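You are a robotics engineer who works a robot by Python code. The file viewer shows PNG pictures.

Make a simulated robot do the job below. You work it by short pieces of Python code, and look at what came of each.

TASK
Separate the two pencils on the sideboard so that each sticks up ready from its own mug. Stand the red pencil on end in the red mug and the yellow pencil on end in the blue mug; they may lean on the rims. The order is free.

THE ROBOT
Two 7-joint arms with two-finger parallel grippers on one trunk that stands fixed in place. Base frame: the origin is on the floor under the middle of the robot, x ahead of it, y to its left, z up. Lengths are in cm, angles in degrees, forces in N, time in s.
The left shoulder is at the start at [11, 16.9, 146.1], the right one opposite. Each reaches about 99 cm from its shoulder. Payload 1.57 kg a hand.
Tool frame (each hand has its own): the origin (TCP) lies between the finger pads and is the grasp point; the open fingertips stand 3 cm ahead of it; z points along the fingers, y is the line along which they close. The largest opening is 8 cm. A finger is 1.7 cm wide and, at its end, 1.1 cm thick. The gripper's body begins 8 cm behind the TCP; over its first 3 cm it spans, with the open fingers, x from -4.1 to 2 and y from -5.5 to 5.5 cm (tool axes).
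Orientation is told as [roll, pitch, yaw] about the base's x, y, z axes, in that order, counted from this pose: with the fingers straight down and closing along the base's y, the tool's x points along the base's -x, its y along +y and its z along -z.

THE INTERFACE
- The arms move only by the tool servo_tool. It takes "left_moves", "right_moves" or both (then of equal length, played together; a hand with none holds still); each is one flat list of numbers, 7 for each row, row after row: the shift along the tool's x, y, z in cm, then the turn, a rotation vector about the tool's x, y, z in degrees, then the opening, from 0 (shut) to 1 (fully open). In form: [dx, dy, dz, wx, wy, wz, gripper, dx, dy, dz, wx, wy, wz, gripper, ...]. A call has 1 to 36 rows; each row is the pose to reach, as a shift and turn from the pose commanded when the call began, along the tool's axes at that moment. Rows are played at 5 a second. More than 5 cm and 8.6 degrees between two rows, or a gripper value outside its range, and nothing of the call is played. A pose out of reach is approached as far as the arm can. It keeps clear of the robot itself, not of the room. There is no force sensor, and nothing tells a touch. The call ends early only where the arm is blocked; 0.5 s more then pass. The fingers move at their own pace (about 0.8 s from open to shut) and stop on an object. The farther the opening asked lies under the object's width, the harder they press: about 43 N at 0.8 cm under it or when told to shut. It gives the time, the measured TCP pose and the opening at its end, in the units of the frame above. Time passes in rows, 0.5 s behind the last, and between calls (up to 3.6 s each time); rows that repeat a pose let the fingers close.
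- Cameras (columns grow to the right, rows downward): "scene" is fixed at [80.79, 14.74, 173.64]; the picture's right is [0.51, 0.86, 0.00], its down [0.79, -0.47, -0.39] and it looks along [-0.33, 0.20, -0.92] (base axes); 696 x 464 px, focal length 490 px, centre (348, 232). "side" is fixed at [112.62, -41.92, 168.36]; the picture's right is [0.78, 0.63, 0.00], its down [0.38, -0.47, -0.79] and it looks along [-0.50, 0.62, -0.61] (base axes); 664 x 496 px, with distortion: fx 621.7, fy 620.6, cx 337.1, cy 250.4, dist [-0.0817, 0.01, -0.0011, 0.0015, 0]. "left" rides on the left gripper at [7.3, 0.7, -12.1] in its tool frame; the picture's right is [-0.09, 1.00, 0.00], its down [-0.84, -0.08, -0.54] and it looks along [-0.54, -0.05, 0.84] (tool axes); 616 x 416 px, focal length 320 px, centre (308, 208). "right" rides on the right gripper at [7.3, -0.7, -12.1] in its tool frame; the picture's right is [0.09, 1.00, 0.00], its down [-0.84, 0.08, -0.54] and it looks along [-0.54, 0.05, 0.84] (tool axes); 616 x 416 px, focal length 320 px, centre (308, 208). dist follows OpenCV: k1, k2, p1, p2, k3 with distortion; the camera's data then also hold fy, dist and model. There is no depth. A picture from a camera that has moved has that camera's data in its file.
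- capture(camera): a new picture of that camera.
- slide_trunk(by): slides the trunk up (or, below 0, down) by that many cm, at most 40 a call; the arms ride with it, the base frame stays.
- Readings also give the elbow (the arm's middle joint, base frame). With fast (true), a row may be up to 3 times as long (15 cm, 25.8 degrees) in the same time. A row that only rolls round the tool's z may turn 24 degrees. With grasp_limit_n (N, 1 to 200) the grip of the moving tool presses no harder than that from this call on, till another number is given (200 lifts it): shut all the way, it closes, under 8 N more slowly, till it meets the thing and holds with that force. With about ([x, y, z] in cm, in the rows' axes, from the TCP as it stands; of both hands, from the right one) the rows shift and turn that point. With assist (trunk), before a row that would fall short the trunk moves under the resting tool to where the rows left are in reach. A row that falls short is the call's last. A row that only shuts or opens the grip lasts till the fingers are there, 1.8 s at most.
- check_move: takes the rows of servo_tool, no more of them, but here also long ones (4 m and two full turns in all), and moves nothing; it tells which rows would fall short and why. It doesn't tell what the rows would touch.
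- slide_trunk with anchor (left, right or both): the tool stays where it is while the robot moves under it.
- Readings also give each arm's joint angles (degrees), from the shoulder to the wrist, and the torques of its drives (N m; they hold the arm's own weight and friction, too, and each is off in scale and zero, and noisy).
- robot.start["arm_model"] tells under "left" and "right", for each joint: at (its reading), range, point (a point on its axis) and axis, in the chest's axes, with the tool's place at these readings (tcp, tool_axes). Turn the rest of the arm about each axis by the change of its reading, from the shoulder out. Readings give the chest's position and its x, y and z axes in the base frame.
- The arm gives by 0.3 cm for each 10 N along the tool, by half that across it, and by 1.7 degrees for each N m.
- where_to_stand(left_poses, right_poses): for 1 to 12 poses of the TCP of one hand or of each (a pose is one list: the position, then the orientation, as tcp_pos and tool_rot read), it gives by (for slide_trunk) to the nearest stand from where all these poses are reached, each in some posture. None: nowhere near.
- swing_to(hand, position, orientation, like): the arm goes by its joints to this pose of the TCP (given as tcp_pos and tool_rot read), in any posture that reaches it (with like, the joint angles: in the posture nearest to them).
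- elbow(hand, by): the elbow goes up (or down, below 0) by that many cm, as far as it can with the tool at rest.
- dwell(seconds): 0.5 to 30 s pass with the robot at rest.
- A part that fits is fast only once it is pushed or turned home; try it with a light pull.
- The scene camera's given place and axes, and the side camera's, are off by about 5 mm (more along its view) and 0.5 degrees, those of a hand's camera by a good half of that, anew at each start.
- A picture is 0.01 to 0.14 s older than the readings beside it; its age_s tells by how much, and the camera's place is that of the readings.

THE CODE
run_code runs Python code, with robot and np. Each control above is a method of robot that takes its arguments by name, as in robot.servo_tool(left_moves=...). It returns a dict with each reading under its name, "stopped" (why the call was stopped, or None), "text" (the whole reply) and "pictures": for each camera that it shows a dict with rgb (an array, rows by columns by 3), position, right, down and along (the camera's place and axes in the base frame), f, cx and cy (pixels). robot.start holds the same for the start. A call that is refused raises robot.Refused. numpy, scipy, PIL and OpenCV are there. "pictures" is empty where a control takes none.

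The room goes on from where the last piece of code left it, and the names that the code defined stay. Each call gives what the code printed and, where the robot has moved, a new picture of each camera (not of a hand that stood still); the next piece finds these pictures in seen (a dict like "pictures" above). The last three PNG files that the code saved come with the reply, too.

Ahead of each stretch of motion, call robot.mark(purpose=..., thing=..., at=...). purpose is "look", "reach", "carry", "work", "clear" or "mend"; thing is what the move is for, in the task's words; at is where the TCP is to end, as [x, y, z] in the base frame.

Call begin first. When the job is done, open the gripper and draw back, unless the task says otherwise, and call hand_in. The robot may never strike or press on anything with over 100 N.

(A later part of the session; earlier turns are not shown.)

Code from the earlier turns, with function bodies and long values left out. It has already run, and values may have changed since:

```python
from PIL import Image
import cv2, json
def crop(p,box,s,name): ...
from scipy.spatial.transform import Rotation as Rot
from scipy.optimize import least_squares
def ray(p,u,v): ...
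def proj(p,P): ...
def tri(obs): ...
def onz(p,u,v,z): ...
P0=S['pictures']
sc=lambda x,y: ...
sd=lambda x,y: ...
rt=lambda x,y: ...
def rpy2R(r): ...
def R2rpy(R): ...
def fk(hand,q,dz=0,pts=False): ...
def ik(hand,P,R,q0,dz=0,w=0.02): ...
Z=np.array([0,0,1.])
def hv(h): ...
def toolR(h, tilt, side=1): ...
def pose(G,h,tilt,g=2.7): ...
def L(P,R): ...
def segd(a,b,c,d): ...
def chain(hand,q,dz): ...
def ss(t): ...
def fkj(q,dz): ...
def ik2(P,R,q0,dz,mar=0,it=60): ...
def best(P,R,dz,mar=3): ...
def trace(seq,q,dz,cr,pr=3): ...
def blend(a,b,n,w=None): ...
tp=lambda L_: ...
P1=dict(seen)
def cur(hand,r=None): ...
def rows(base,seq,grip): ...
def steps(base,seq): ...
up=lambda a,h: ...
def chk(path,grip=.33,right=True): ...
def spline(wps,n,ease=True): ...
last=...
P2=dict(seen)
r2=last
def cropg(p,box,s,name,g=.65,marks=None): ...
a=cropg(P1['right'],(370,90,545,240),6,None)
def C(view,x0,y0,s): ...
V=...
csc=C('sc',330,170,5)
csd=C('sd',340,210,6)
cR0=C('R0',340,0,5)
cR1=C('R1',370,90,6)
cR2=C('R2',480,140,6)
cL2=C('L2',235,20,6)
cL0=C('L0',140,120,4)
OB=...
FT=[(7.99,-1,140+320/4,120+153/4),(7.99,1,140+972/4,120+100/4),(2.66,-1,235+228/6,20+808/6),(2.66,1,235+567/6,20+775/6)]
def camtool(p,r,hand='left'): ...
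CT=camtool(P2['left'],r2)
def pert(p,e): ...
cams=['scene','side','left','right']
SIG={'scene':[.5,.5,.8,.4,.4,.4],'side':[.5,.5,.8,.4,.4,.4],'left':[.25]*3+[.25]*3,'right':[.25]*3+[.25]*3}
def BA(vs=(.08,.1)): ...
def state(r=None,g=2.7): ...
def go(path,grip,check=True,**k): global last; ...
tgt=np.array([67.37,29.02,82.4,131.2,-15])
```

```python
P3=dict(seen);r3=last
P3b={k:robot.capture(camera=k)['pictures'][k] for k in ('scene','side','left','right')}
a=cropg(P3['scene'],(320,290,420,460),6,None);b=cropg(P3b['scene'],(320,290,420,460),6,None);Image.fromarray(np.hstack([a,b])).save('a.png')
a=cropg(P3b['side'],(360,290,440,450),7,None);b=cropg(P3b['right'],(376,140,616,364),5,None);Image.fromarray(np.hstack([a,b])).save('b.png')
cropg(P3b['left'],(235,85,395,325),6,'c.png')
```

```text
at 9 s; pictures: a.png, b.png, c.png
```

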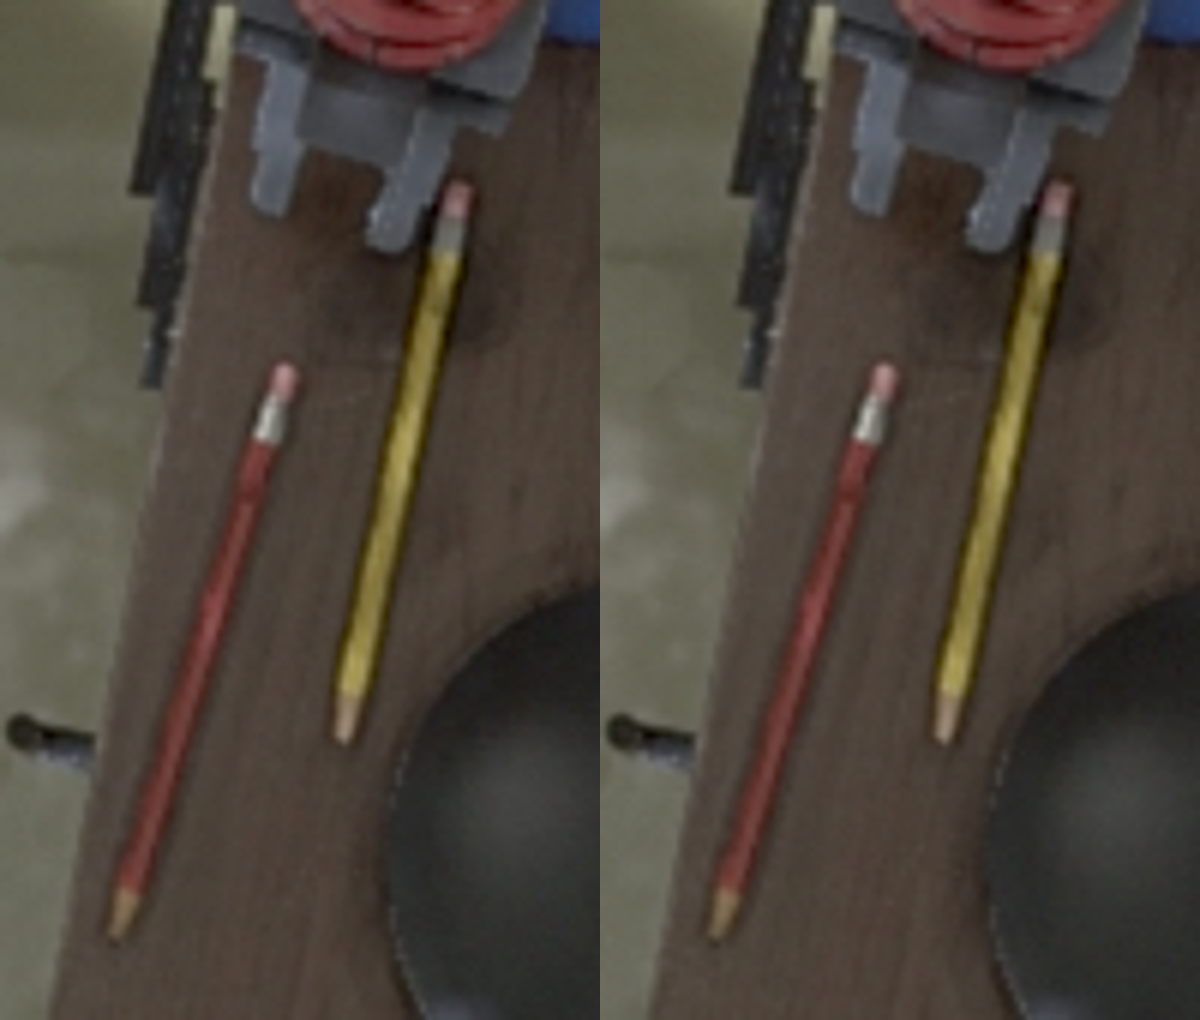

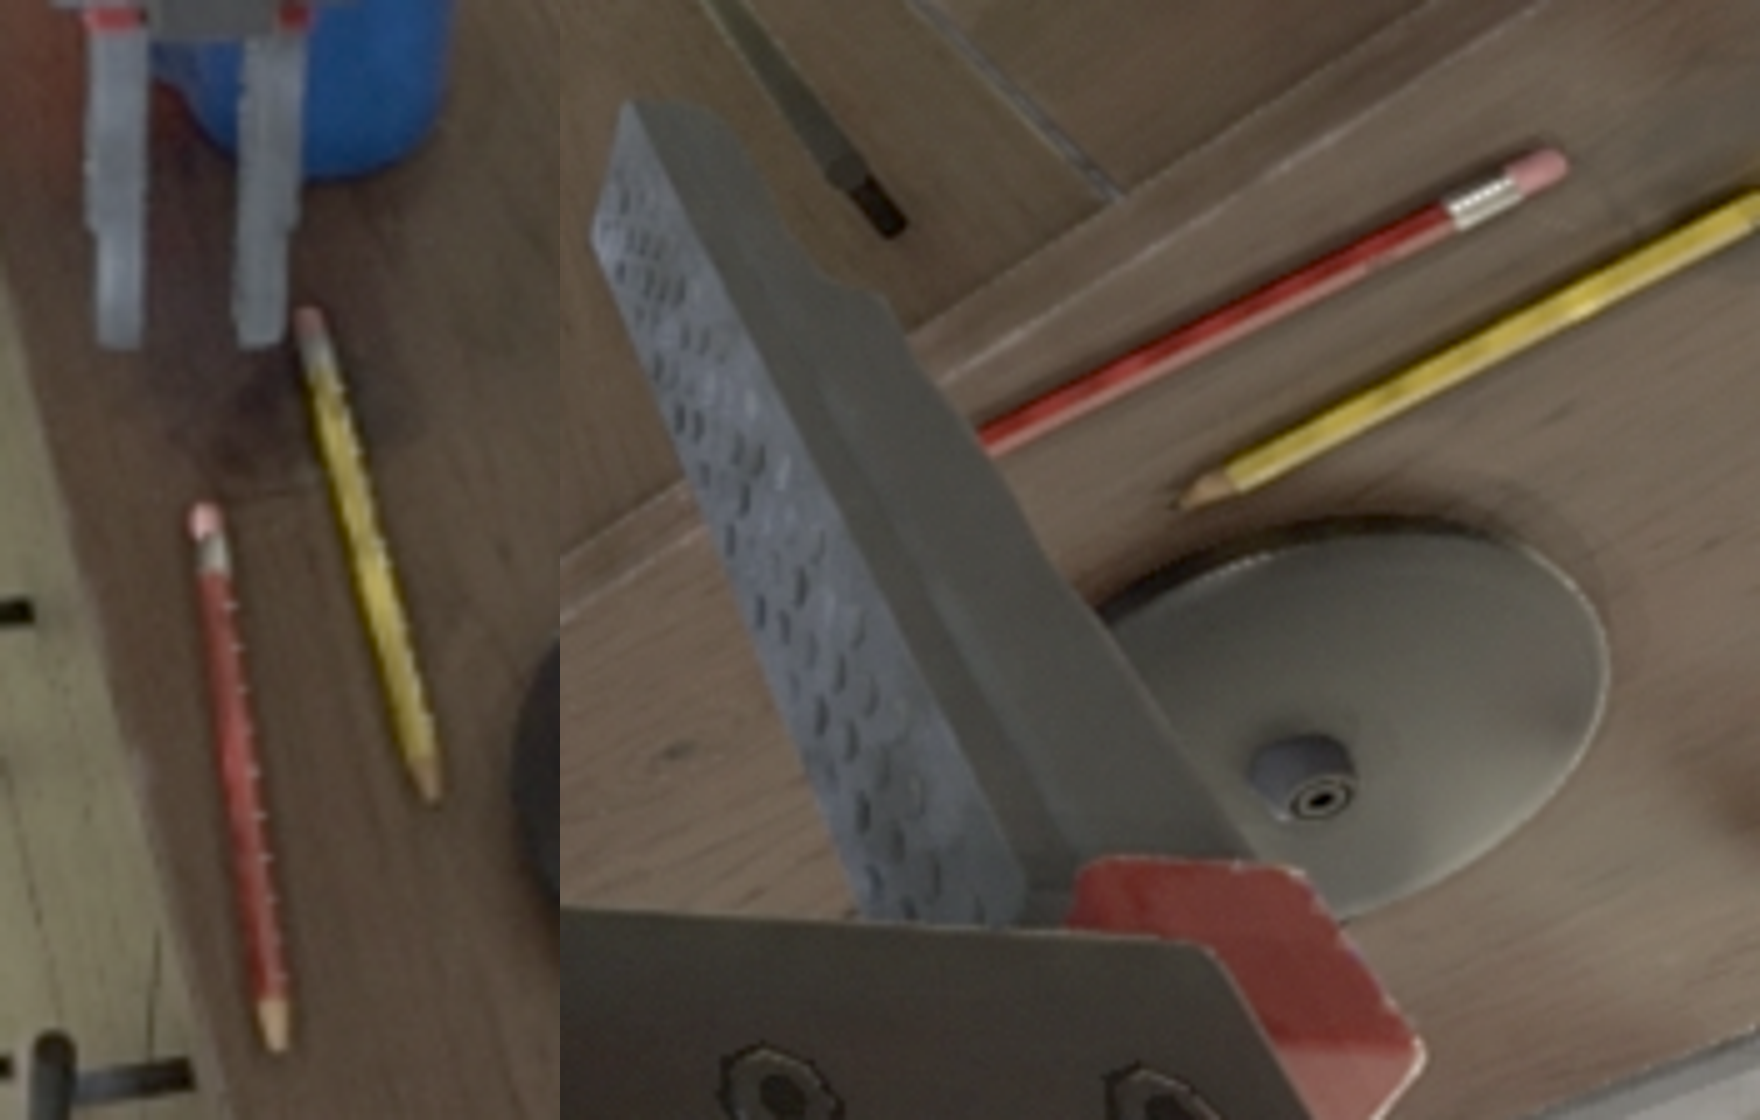

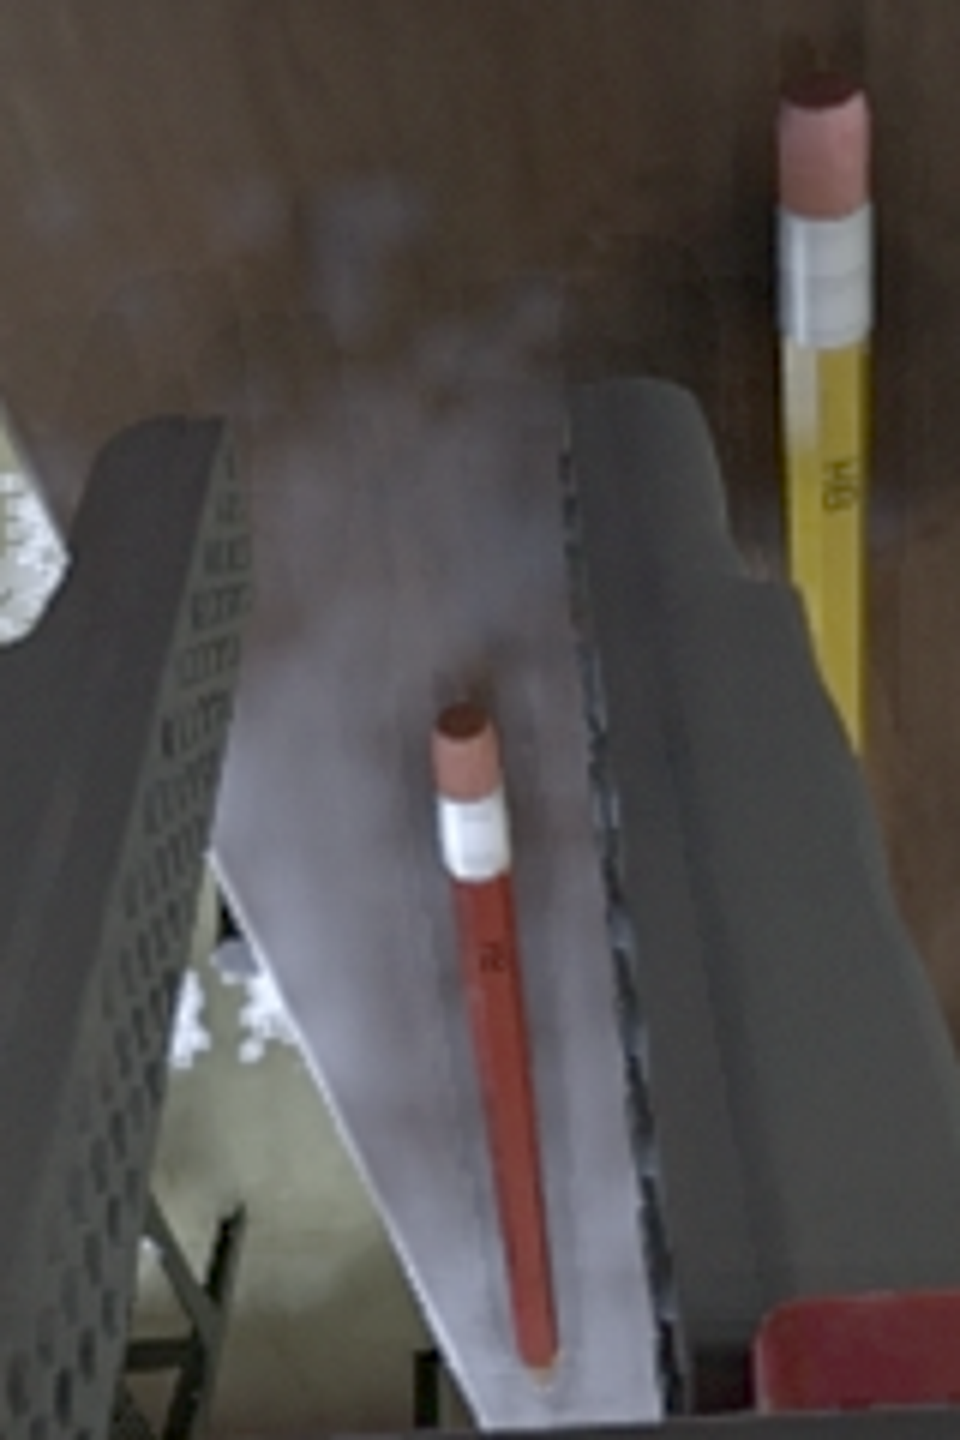

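```python
V['L3']=('left',P3b['left'])
s3=C('sc',320,290,6);d3=C('sd',360,290,7);R3=lambda x,y:('R2',376+(x-560)/5,140+y/5);l3=C('L3',235,85,6)
print(P3b['right']['position'],P2['right']['position'],P3b['right']['along']*100,P2['right']['along']*100)
V['R3']=('right',P3b['right']);R3=lambda x,y:('R3',376+(x-560)/5,140+y/5)
OB['y_fb'][-1]=cL2(800,468);OB['y_ef'][-1]=cL2(798,355);OB['r_fb'][-1]=cL2(442,321);OB['r_ef'][-1]=cL2(433,192)
OB['y_fb']+=[l3(826,335)];OB['y_ef']+=[l3(825,203)];OB['y_end']=[cL2(797,259),l3(823,90)]
OB['y_pw']+=[R3(1232,480)];OB['y_tip']+=[R3(1180,503)]
OB['r_fb2']=[s3(263,442),d3(214,570),R3(1449,214),l3(482,868)]
OB['r_ef2']=[s3(275,403),R3(1512,186),l3(471,788)]
OB['r_pw2']=[s3(128,893),d3(273,997),l3(538,1357)]
OB['r_tip2']=[s3(115,940),d3(278,1052),l3(544,1386)]
E,D,XX,ex=BA()
def corr(p,c): return pert(p,E[c])
P,R=cur('left')
for nm,p,ob in (('scene',P0['scene'],[s3(268,215),s3(388,252)]),('side',P0['side'],[d3(120,348),d3(262,346)])):
    print(nm,proj(corr(p,nm),[P+R@[-.85,s*1.88,3] for s in(-1,1)]),[np.round(o[1:],1) for o in ob])
ims=[cropg(P2['left'],(446,216,496,266),10,None),cropg(P3b['left'],(470,266,520,316),10,None),cropg(P0['scene'],(406,408,456,458),10,None)]
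ims2=[cropg(P0['side'],(455,372,505,422),10,None),cropg(P0['right'],(366,202,416,252),10,None),cropg(P0['left'],(170,265,220,315),10,None)]
Image.fromarray(np.vstack([np.hstack(ims),np.hstack(ims2)])).save('a.png')
```

```text
[ 57.89  -5.57 111.98] [ 57.88  -5.57 111.99] [ 53.83   4.57 -84.15] [ 53.92   4.57 -84.09]
cost 25.16904112820753 229 ex [80.5   0.87  0.09] [0.2  0.1  0.03]
scene [ 0.07  0.23 -0.65 -0.27  0.1   0.06]
side [-0.04  0.17 -0.16 -0.39 -0.03 -0.25]
left [ 0.37  0.06  0.31  0.01 -0.04 -0.11]
right [-0.02  0.23 -0.29 -0.02  0.05  0.11]
R0 [ 0.02 -0.03  0.01  0.03  0.01 -0.01]
R1 [-0.06  0.03 -0.02 -0.02 -0.04  0.02]
R2 [ 0.02  0.01  0.   -0.    0.02  0.  ]
L0 [-0.02  0.   -0.    0.   -0.05  0.01]
L1 [-0. -0. -0.  0. -0. -0.]
L2 [ 0.02  0.    0.01 -0.    0.02 -0.01]
L3 [-0.01 -0.06 -0.01  0.02 -0.01  0.  ]
R3 [ 0.01  0.01 -0.01 -0.01  0.02  0.01]
r_fb [66.23 30.34 80.5 ]
r_ef [65.35 31.32 80.49]
r_pw [75.21 20.09 80.5 ]
r_tip [76.07 19.09 80.5 ]
y_fb [70.51 31.38 80.52]
y_ef [69.58 32.31 80.49]
y_pw [80.12 21.79 80.51]
y_tip [81.06 20.82 80.49]
spot [73.73 41.89 79.92]
red_rim [53.62 48.19 89.12]
blue_rim [63.51 41.31 89.08]
y_end [68.82 33.06 80.5 ]
r_fb2 [72.52 23.44 80.51]
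r_ef2 [71.64 24.45 80.49]
r_pw2 [81.37 13.28 80.51]
r_tip2 [82.28 12.27 80.48]
scene [[364.19 325.62]
 [383.4  331.88]] [array([364.7, 325.8]), array([384.7, 332. ])]
side [[377.05 339.63]
 [396.75 339.22]] [array([377.1, 339.7]), array([397.4, 339.4])]
at 9 s; pictures: a.png
```

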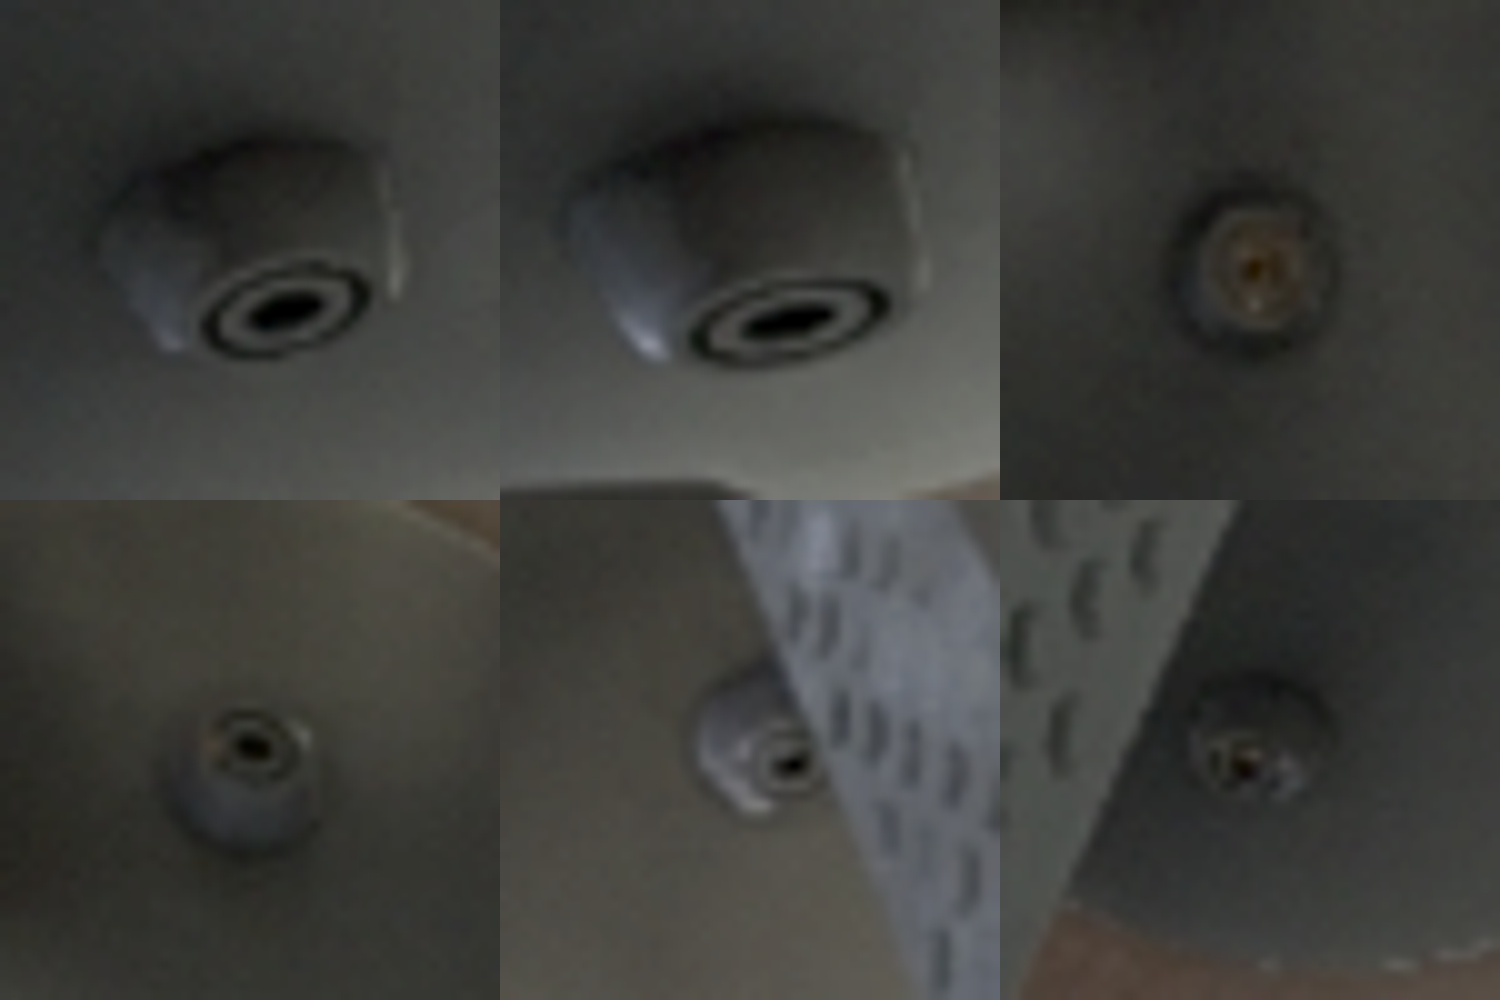

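```python
OB['conn']=[('L2',446+28.6,216+31.1),('L3',470+29.0,266+32.2),('sc',406+25.6,408+26.7),('sd',455+25.2,372+24.7),('R0',366+29.2,202+26.3),('L0',170+24.3,265+26.5),cR2(288,958),R3(1320,799)]
FX=[('sc',r3,s,o[1],o[2]) for s,o in zip((-1,1),[s3(268,215),s3(388,252)])]+[('sd',r3,s,o[1],o[2]) for s,o in zip((-1,1),[d3(120,348),d3(262,346)])]
def BA(vs=(.08,.1),show=True):
    names=list(OB);hv_=[k for k in V if V[k][0] in('left','right')]
    X0=np.array([tri([(V[v][1],u,w) for v,u,w in OB[n]])[0] for n in names])
    def un(x): return dict(zip(cams,x[:24].reshape(4,6))),dict(zip(hv_,x[24:24+6*len(hv_)].reshape(-1,6))),x[-3-3*len(names):-3].reshape(-1,3),x[-3:]
    def f(x):
        E,D,X,ex=un(x);o=[]
        for c in cams:o+=list(E[c]/SIG[c])
        for k in hv_:o+=list(D[k]/np.array([vs[0]]*3+[vs[1]]*3))
        PV={k:pert(V[k][1],E[V[k][0]]+D.get(k,0)) for k in V}
        for n,P in zip(names,X):
            for v,u,w in OB[n]:o+=list((proj(PV[v],P)[0]-[u,w])/.4)
            if n[:2] in('r_','y_'):o.append((P[2]-ex[0])/.03)
            if n[:4]=='spot':o.append((P[2]-ex[0]+.38)/.04)
        ct=pert(CT,E['left'])
        for op,s,u,w in FT:o+=list((proj(ct,[ex[1],s*(op/2+ex[2]),3])[0]-[u,w])/.6)
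        for v,r_,s,u,w in FX:
            P,R=cur('left',r_);o+=list((proj(PV[v],P+R@[-ex[1],s*(r_['left_opening']/2+.55),3])[0]-[u,w])/.8)
        o+=[(ex[1]-.82)/.05,ex[2]/.06]
        return np.array(o)
    s=least_squares(f,np.r_[np.zeros(24+6*len(hv_)),X0.ravel(),80.5,.8,0],loss='soft_l1')
    E,D,X,ex=un(s.x);cov=np.linalg.inv(s.jac.T@s.jac)
    print('cost',s.cost,len(s.fun),'ex',ex,np.sqrt(np.diag(cov))[-3:])
    if show:
        for c in cams:print(c,E[c])
        for n,P in zip(names,X):print(n,P)
    return E,D,dict(zip(names,X)),ex
E,D,XX,ex=BA()
def chk2(path,grip=.33): return robot.check_move(left_moves=rows(cur('left'),tp(path),grip))['text'][:300]
for tau in (15,20,25):
    g=np.array([73.38,22.46,80.5,131.1,-tau]);g2=g+[1,0,0,0,0]
    print(tau,chk2([up(g,1.5),g]),'|',chk2([up(g2,1.5),g2]))
```

```text
cost 35.78232613555598 254 ex [80.53  0.85  0.09] [0.12 0.05 0.03]
scene [ 0.05  0.22 -0.76 -0.25  0.09  0.08]
side [-0.15  0.33 -0.22 -0.3  -0.01 -0.3 ]
left [ 0.4   0.08  0.32 -0.03 -0.13 -0.17]
right [-0.06  0.2  -0.35 -0.05  0.06  0.13]
r_fb [66.2  30.32 80.54]
r_ef [65.33 31.29 80.51]
r_pw [75.18 20.06 80.53]
r_tip [76.04 19.06 80.52]
y_fb [70.47 31.35 80.57]
y_ef [69.55 32.28 80.52]
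y_pw [80.09 21.75 80.54]
y_tip [81.03 20.79 80.52]
spot [73.68 41.78 80.13]
red_rim [53.62 48.12 89.25]
blue_rim [63.48 41.27 89.15]
y_end [68.79 33.02 80.53]
r_fb2 [72.48 23.41 80.55]
r_ef2 [71.61 24.43 80.52]
r_pw2 [81.33 13.23 80.55]
r_tip2 [82.24 12.22 80.51]
conn [88.84 26.9  82.75]
15 every row is in reach | every row is in reach
20 every row is in reach | every row is in reach
25 every row is in reach | every row is in reach
at 9 s; pictures: scene, side
```

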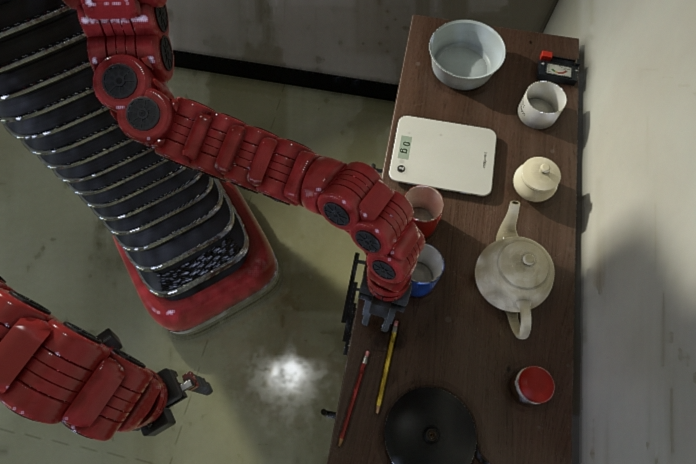

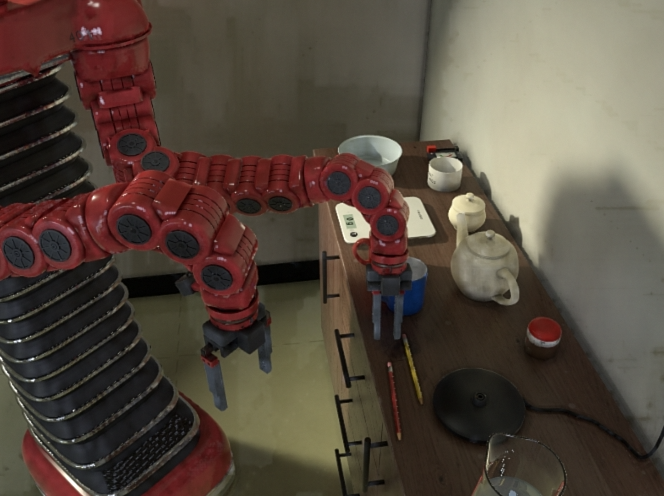

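```python
tgt=np.array([73.36,22.41,80.75,131.1,-15])
robot.mark(purpose="reach",thing="red pencil",at=[float(x) for x in pose(tgt[:3],tgt[3],tgt[4])[0]])
go(blend(state(),tgt,8,[(0,.8),(0,.8),(.35,1),(0,1),(0,1)]),.33)
```

```text
steps [2.  0.1]
None [72.84, 22.85, 83.42] [-0.1, -14.9, -49.1] 2.66 [-18.0, 25.7, 20.1, 3.5, 22.5, -29.6, -69.6] [-0.3, 17.92, 1.46, 4.65, 0.3, 0.12, -0.01] state [ 73.29  22.32  80.81 130.87 -14.9 ]
at 11 s; pictures: scene, left, side
```

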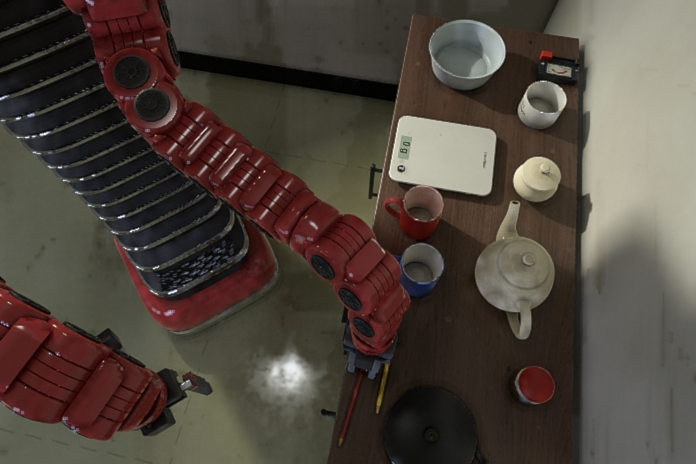

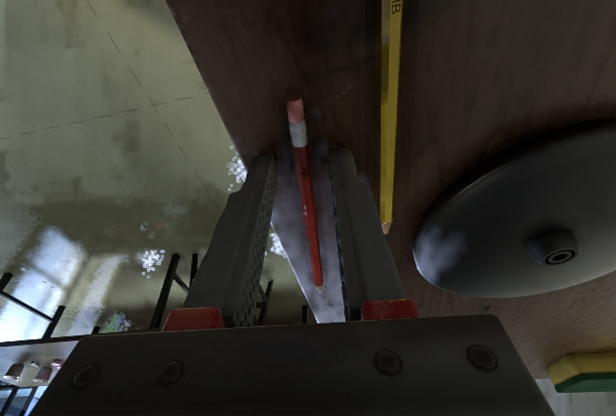

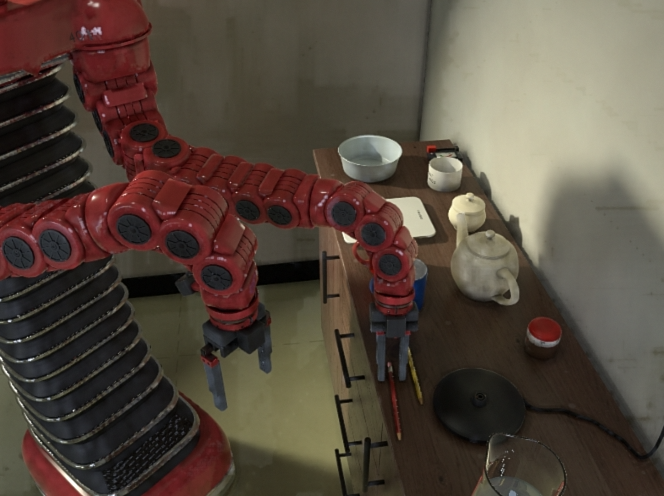

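```python
P4=dict(seen);r4=last;P4['right']=robot.capture(camera='right')['pictures']['right']
P,R=cur('left')
tips=[P+R@[x,s*1.42,3] for s in(-1,1) for x in (.85,-.85)]
print(np.array(tips))
pl=corr(P4['left'],'left')
cropg(P4['left'],(240,85,400,295),6,'a.png',marks=proj(pl,[XX[k] for k in('r_fb2','r_ef2','r_pw2','r_tip2','y_pw','y_tip')]+tips))
pr=corr(P4['right'],'right')
cropg(P4['right'],(496,110,616,250),8,'b.png',marks=proj(pr,[P+R@[x,s*y,3] for s in(-1,1) for x in (.85,-.85) for y in (1.42,2.4)]))
cropg(P4['left'],(535,230,585,280),10,'c.png',marks=proj(pl,XX['conn']))
print(proj(pl,XX['conn']))
```

```text
[[71.73 21.96 80.3 ]
 [72.81 20.71 80.74]
 [73.88 23.81 80.3 ]
 [74.95 22.57 80.74]]
[[560.42 256.72]]
at 11 s; pictures: a.png, b.png, c.png
```

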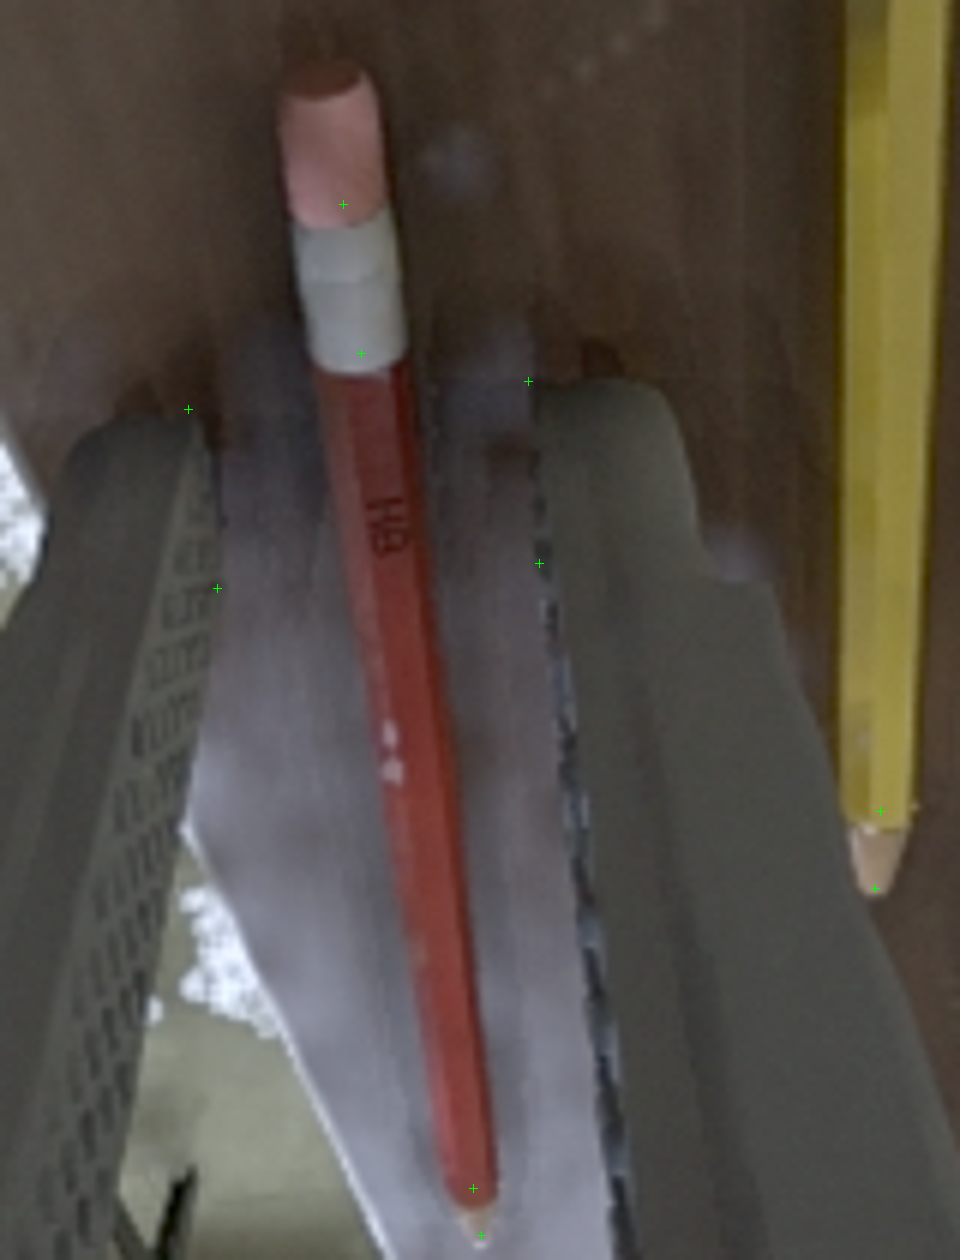

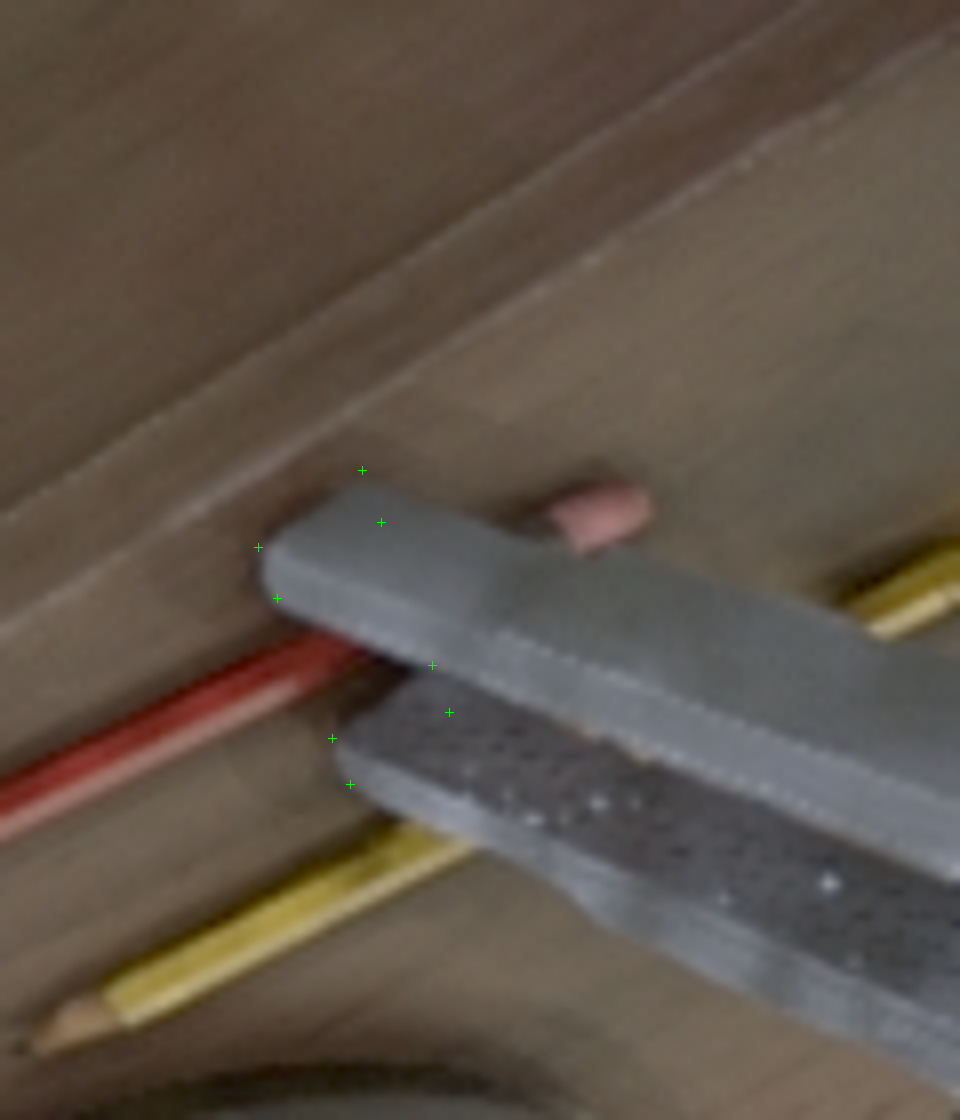

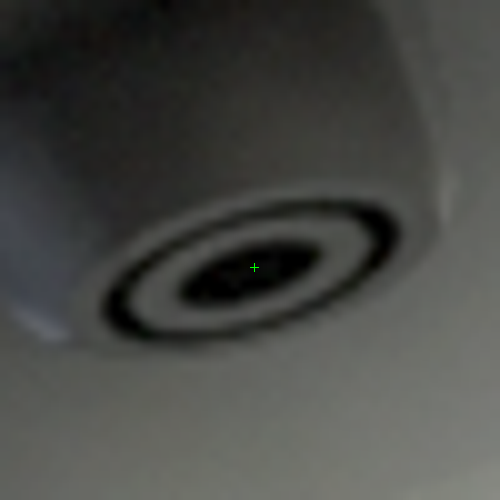

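```python
robot.mark(purpose="reach",thing="red pencil",at=[72.86,22.87,83.33])
s0=state()+[0.02,0.02,-0.09,0,0]
go([s0,s0],[.25,0],check=False,grasp_limit_n=15)
P5=dict(seen)
# mug floor and rim, from the start pictures
def fitcirc(obs,c,z0,r0,freec=False):
    def f(x):
        cc=x[2:4] if freec else c[:2]
        return [np.linalg.norm(onz(corr(V[v][1],V[v][0]),u,w,x[0])[:2]-cc)-x[1] for v,u,w in obs]
    s=least_squares(f,[z0,r0]+(list(c[:2]) if freec else []));return s.x,np.abs(s.fun).max()
l0=C('L0',160,40,6)
fl=[l0(*p) for p in[(553,330),(548,370),(560,425),(595,475),(640,503),(690,513),(740,503),(780,478),(803,450)]]+[csc(*p) for p in[(392,200),(415,188),(445,185),(480,196),(505,220)]]
print('red floor',fitcirc(fl,XX['red_rim'],81,3))
print('blue floor',fitcirc([csc(*p) for p in[(372,485),(395,467),(430,460),(470,470),(500,495),(515,530)]],XX['blue_rim'],81,3))
rim=[l0(*p) for p in[(640,292),(455,470),(660,668),(828,490),(510,335),(770,350),(520,622),(780,615)]]+[csc(*p) for p in[(470,77),(365,165),(465,257),(567,175)]]+[csd(*p) for p in[(182,145),(285,85),(393,150),(290,205)]]
print('red rim',fitcirc(rim,XX['red_rim'],89,3.6,True))
rim=[csc(*p) for p in[(465,366),(359,465),(460,563),(568,465)]]+[csd(*p) for p in[(294,345),(400,281),(522,358),(412,424)]]+[cR0(*p) for p in[(1060,510),(1100,400),(1200,305),(1320,263),(1150,625),(1100,605),(1260,605)]]
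print('blue rim',fitcirc(rim,XX['blue_rim'],89,3.6,True))
```

```text
steps [0.1 0.1]
None [72.94, 22.95, 83.21] [0.1, -15.0, -49.0] 0.63 [-18.1, 25.6, 20.1, 3.5, 22.7, -29.5, -69.5] [-0.13, 16.61, 1.6, 3.49, 0.2, 0.15, -0.01] state [ 73.4   22.43  80.6  131.03 -15.  ]
red floor (array([80.88,  3.28]), np.float64(0.21006699715670463))
blue floor (array([80.38,  3.2 ]), np.float64(0.09753850715491197))
red rim (array([89.36,  3.82, 53.7 , 48.13]), np.float64(0.23563693000498454))
blue rim (array([89.42,  3.81, 63.61, 41.15]), np.float64(0.1605229281388234))
at 13 s; pictures: scene, left, side
```

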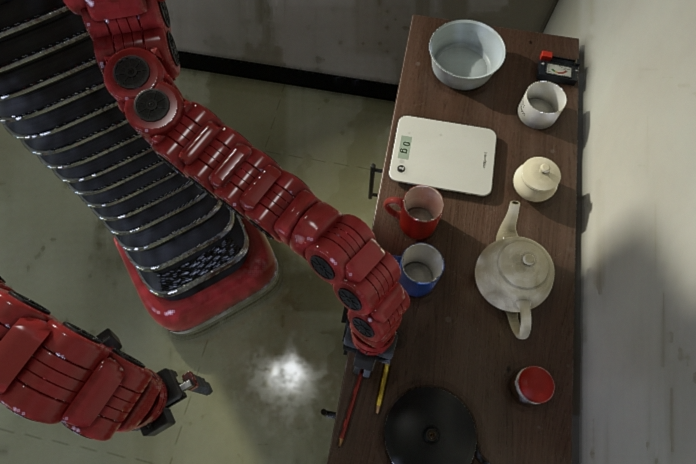

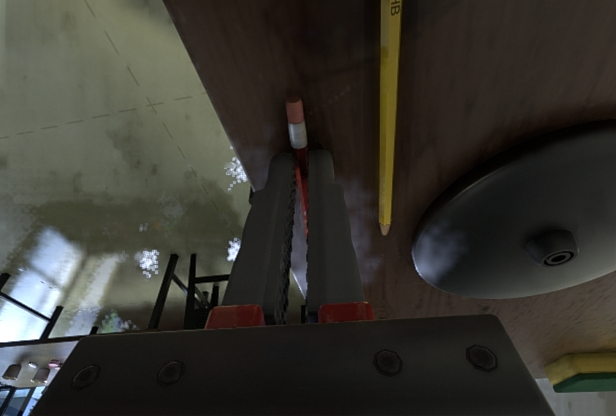

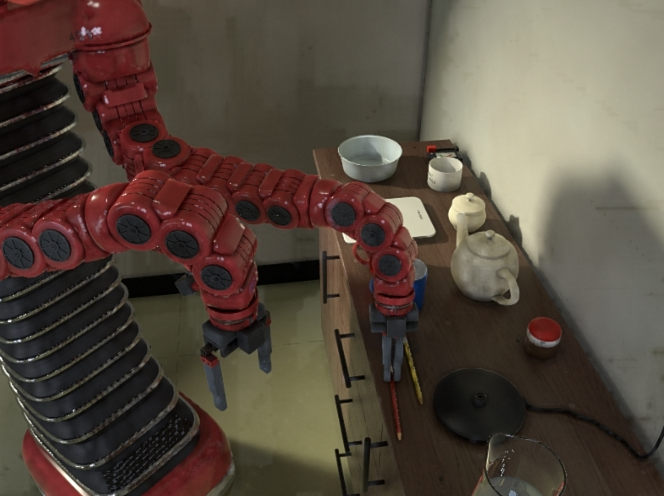

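```python
MR=np.array([53.68,48.13]);MB=np.array([63.57,41.18]);RIM=89.4;FLOOR=80.7
LP=13.8
def fromtip(tip,h,t,tau=15,Lp=None):
    th=np.radians(t+tau);return np.r_[np.array(tip)+(Lp or LP)*(np.cos(th)*hv(h)+np.sin(th)*Z),h,t]
def tipof(s,tau=15,Lp=None):
    th=np.radians(s[4]+tau);return s[:3]-(Lp or LP)*(np.cos(th)*hv(s[3])+np.sin(th)*Z)
hr=115;tr=53
hov=fromtip(np.r_[MR,RIM+2]+.5*hv(hr),hr,tr);dn=fromtip(np.r_[MR,FLOOR+.4]-1.7*hv(hr),hr,tr)
s0=state();w1=np.array([72.6,23.35,84.6,131,-15])
carry=[w1,[67.5,28.6,92,129,-3],[61.5,35.8,98.5,124,16],[55.8,44.8,102.8,118,37],hov]
pp=spline(carry,18)
for s in pp[::2]:print(s,tipof(s),round(np.linalg.norm((s[:3]-24.2*toolR(s[3],s[4])[:,2])[:2]-[11,17]),1))
c=chk2([w1]+pp+[dn],0);print(hov,dn,c)
if c.startswith('every'):
    robot.mark(purpose="carry",thing="red pencil",at=[float(x) for x in pose(dn[:3],dn[3],dn[4])[0]])
    go(blend(s0,w1,4,[(.2,1),(.2,1),(0,1),(0,1),(0,1)]),0)
```

```text
[ 72.27  23.67  85.13 130.93 -14.33] [81.31 13.24 84.97] 58.4
[ 70.4   25.52  88.01 130.35 -10.25] [79.3  15.04 86.87] 57.8
[ 67.35  28.77  92.19 128.92  -2.58] [75.81 18.28 89.22] 57.1
[ 64.26  32.29  95.77 126.59   6.73] [71.9  22.   90.67] 56.5
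[ 61.29  36.09  98.69 123.8   16.72] [67.82 26.34 91.43] 55.8
[ 58.51  40.27 101.09 120.75  26.89] [63.76 31.45 91.87] 54.9
[ 55.79  44.81 102.8  117.99  37.03] [59.78 37.32 91.92] 53.8
[ 53.14  49.63 103.81 116.06  46.48] [56.04 43.71 91.68] 52.6
[ 51.56  52.71 104.16 115.14  52.03] [53.85 47.84 91.45] 52.0
[ 51.28  53.27 104.2  115.    53.  ] [ 52.21  51.27  93.9  115.    53.  ] every row is in reach
steps [1.5 0.1]
None [72.06, 23.89, 87.15] [0.1, -15.0, -49.0] 0.63 [-22.2, 25.2, 24.2, 5.8, 25.5, -32.7, -69.0] [-0.21, 17.14, 1.83, 4.21, 0.3, 0.23, 0.01] state [ 72.52  23.37  84.54 131.03 -15.  ]
at 14 s; pictures: scene, left, side
```

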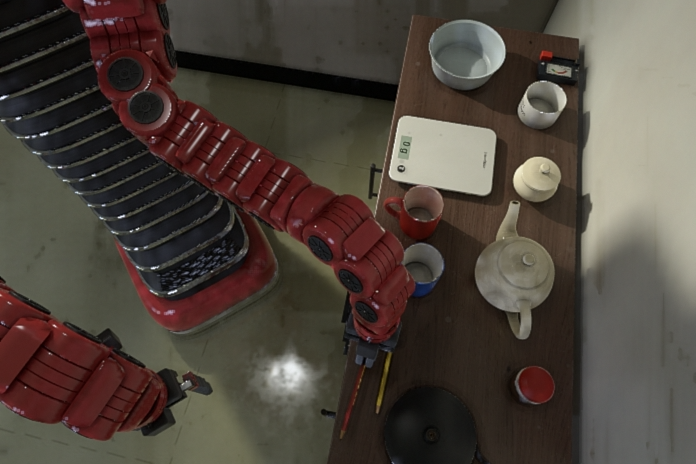

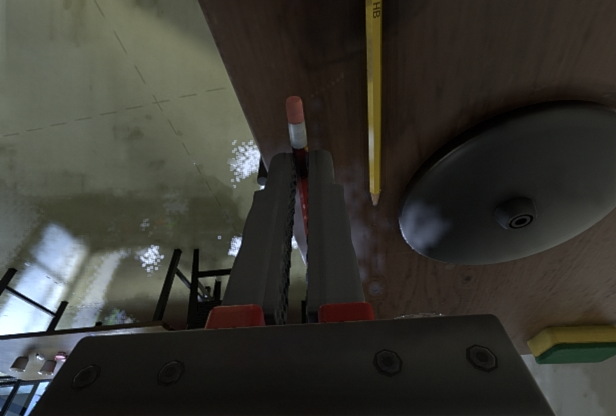

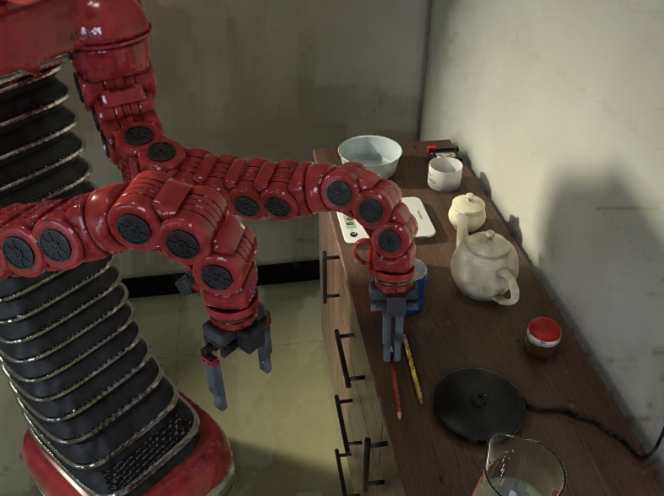

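```python
s=state();T=tipof(s,Lp=13.5)
a=cropg(seen['scene'],(325,400,365,450),12,None,marks=proj(corr(seen['scene'],'scene'),T))
b=cropg(seen['side'],(380,385,420,435),12,None,marks=proj(corr(seen['side'],'side'),T))
Image.fromarray(np.hstack([a,b])).save('a.png');print(T)
```

```text
[81.38 13.18 84.54]
at 14 s; pictures: a.png
```

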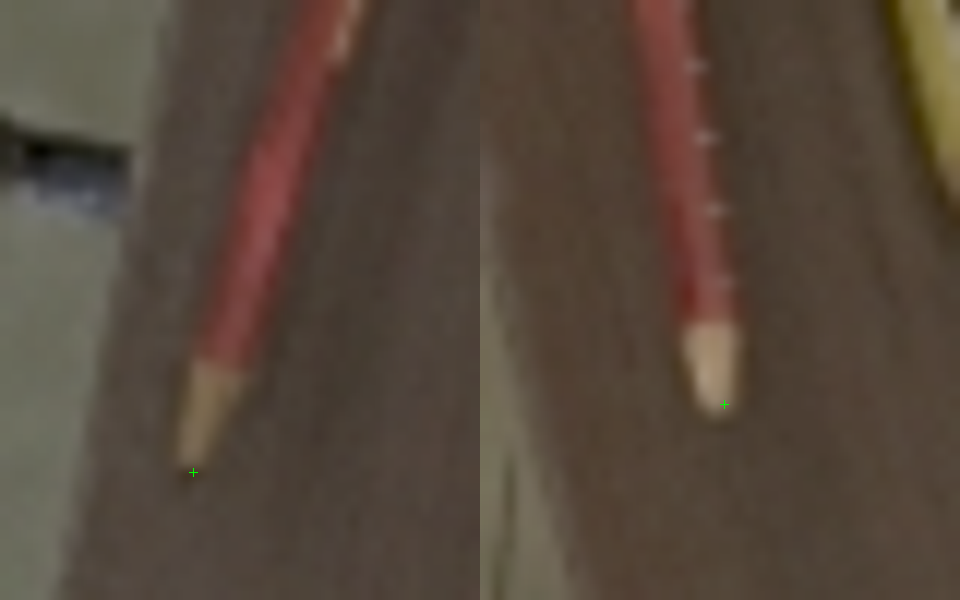

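```python
robot.mark(purpose="carry",thing="red pencil",at=[float(x) for x in pose(dn[:3],dn[3],dn[4])[0]])
go(spline([state()]+carry[1:],18),0)
s=state();T=tipof(s,Lp=13.5);print(T)
circ=lambda c,z,r:[np.r_[c,z]+r*hv(a) for a in range(0,360,30)]
ims=[cropg(seen[k],bx,5,None,marks=proj(corr(seen[k],k),[T,s[:3]]+circ(MR,RIM,3.8))) for k,bx in(('scene',(360,140,480,300)),('side',(330,140,450,300)),('left',(240,80,400,240)))]
Image.fromarray(np.hstack(ims)).save('a.png')
```

```text
steps [2.9 5.4]
None [52.23, 51.24, 105.74] [0.0, 53.0, -65.0] 0.63 [-37.3, 26.6, 35.2, 7.5, -44.3, -34.3, -112.8] [-0.38, 9.67, 1.92, 3.88, -1.44, 0.32, 0.02] state [ 51.32  53.19 104.12 115.    53.  ]
[53.46 48.61 91.6 ]
at 18 s; pictures: scene, left, side, a.png
```

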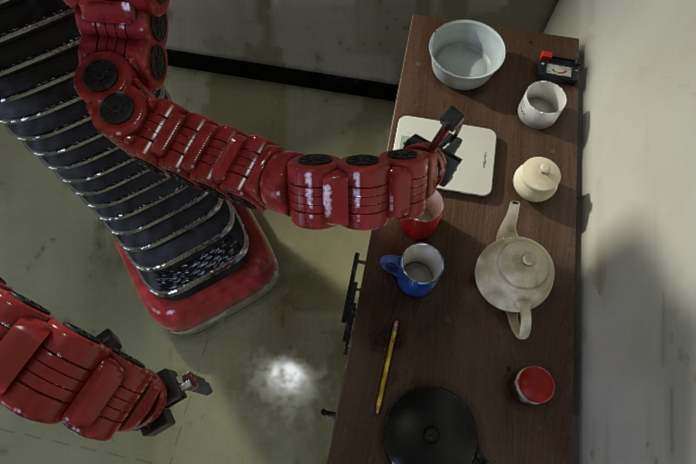

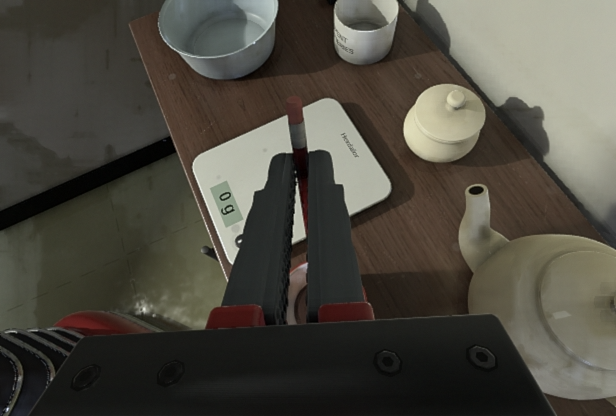

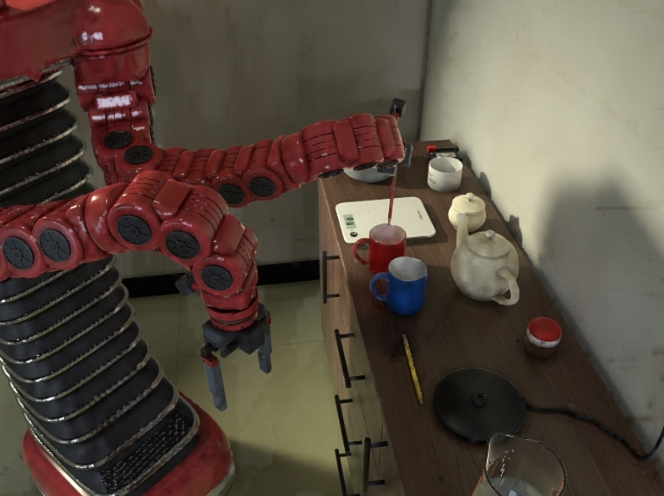

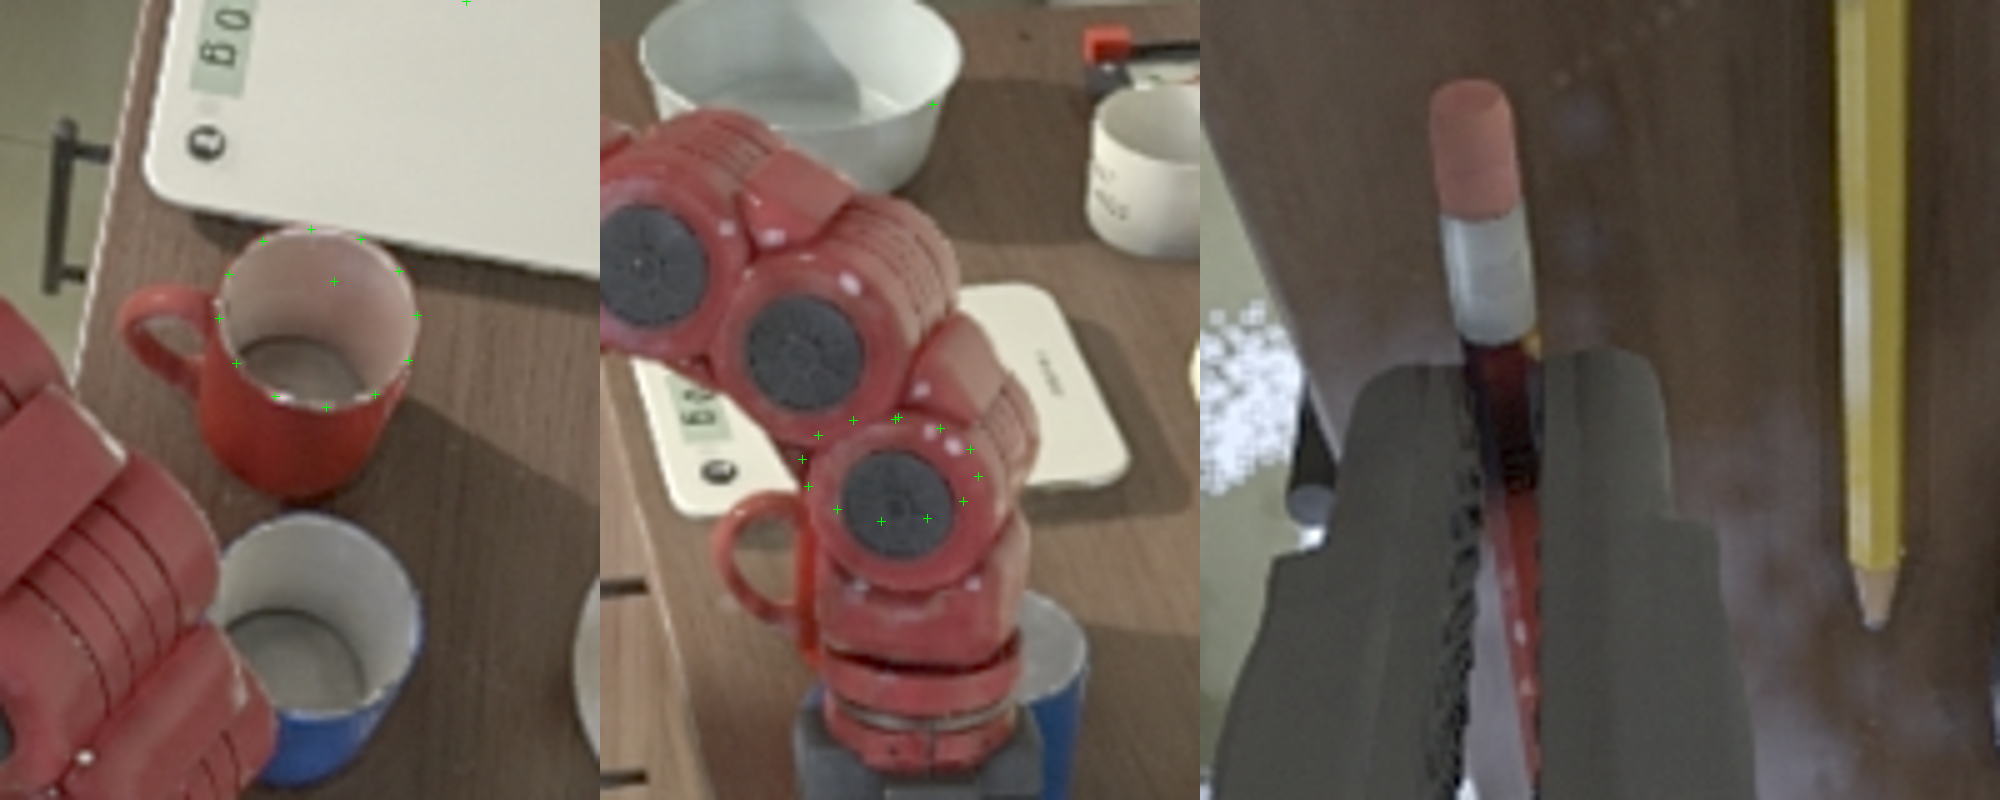

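```python
robot.mark(purpose="carry",thing="red pencil",at=[float(x) for x in pose(dn[:3],dn[3],dn[4])[0]])
go(blend(state(),dn,8),0);print(tipof(state()))
```

```text
steps [1.9 0. ]
None [52.96, 49.46, 95.6] [-0.1, 53.1, -64.9] 0.63 [-41.9, 22.9, 36.0, 4.7, -33.1, -32.3, -98.7] [-0.98, 8.85, 3.85, 3.98, -1.38, 0.02, 0.04] state [ 52.04  51.41  93.98 115.18  53.1 ]
[54.23 46.76 81.17]
at 20 s; pictures: scene, left, side
```

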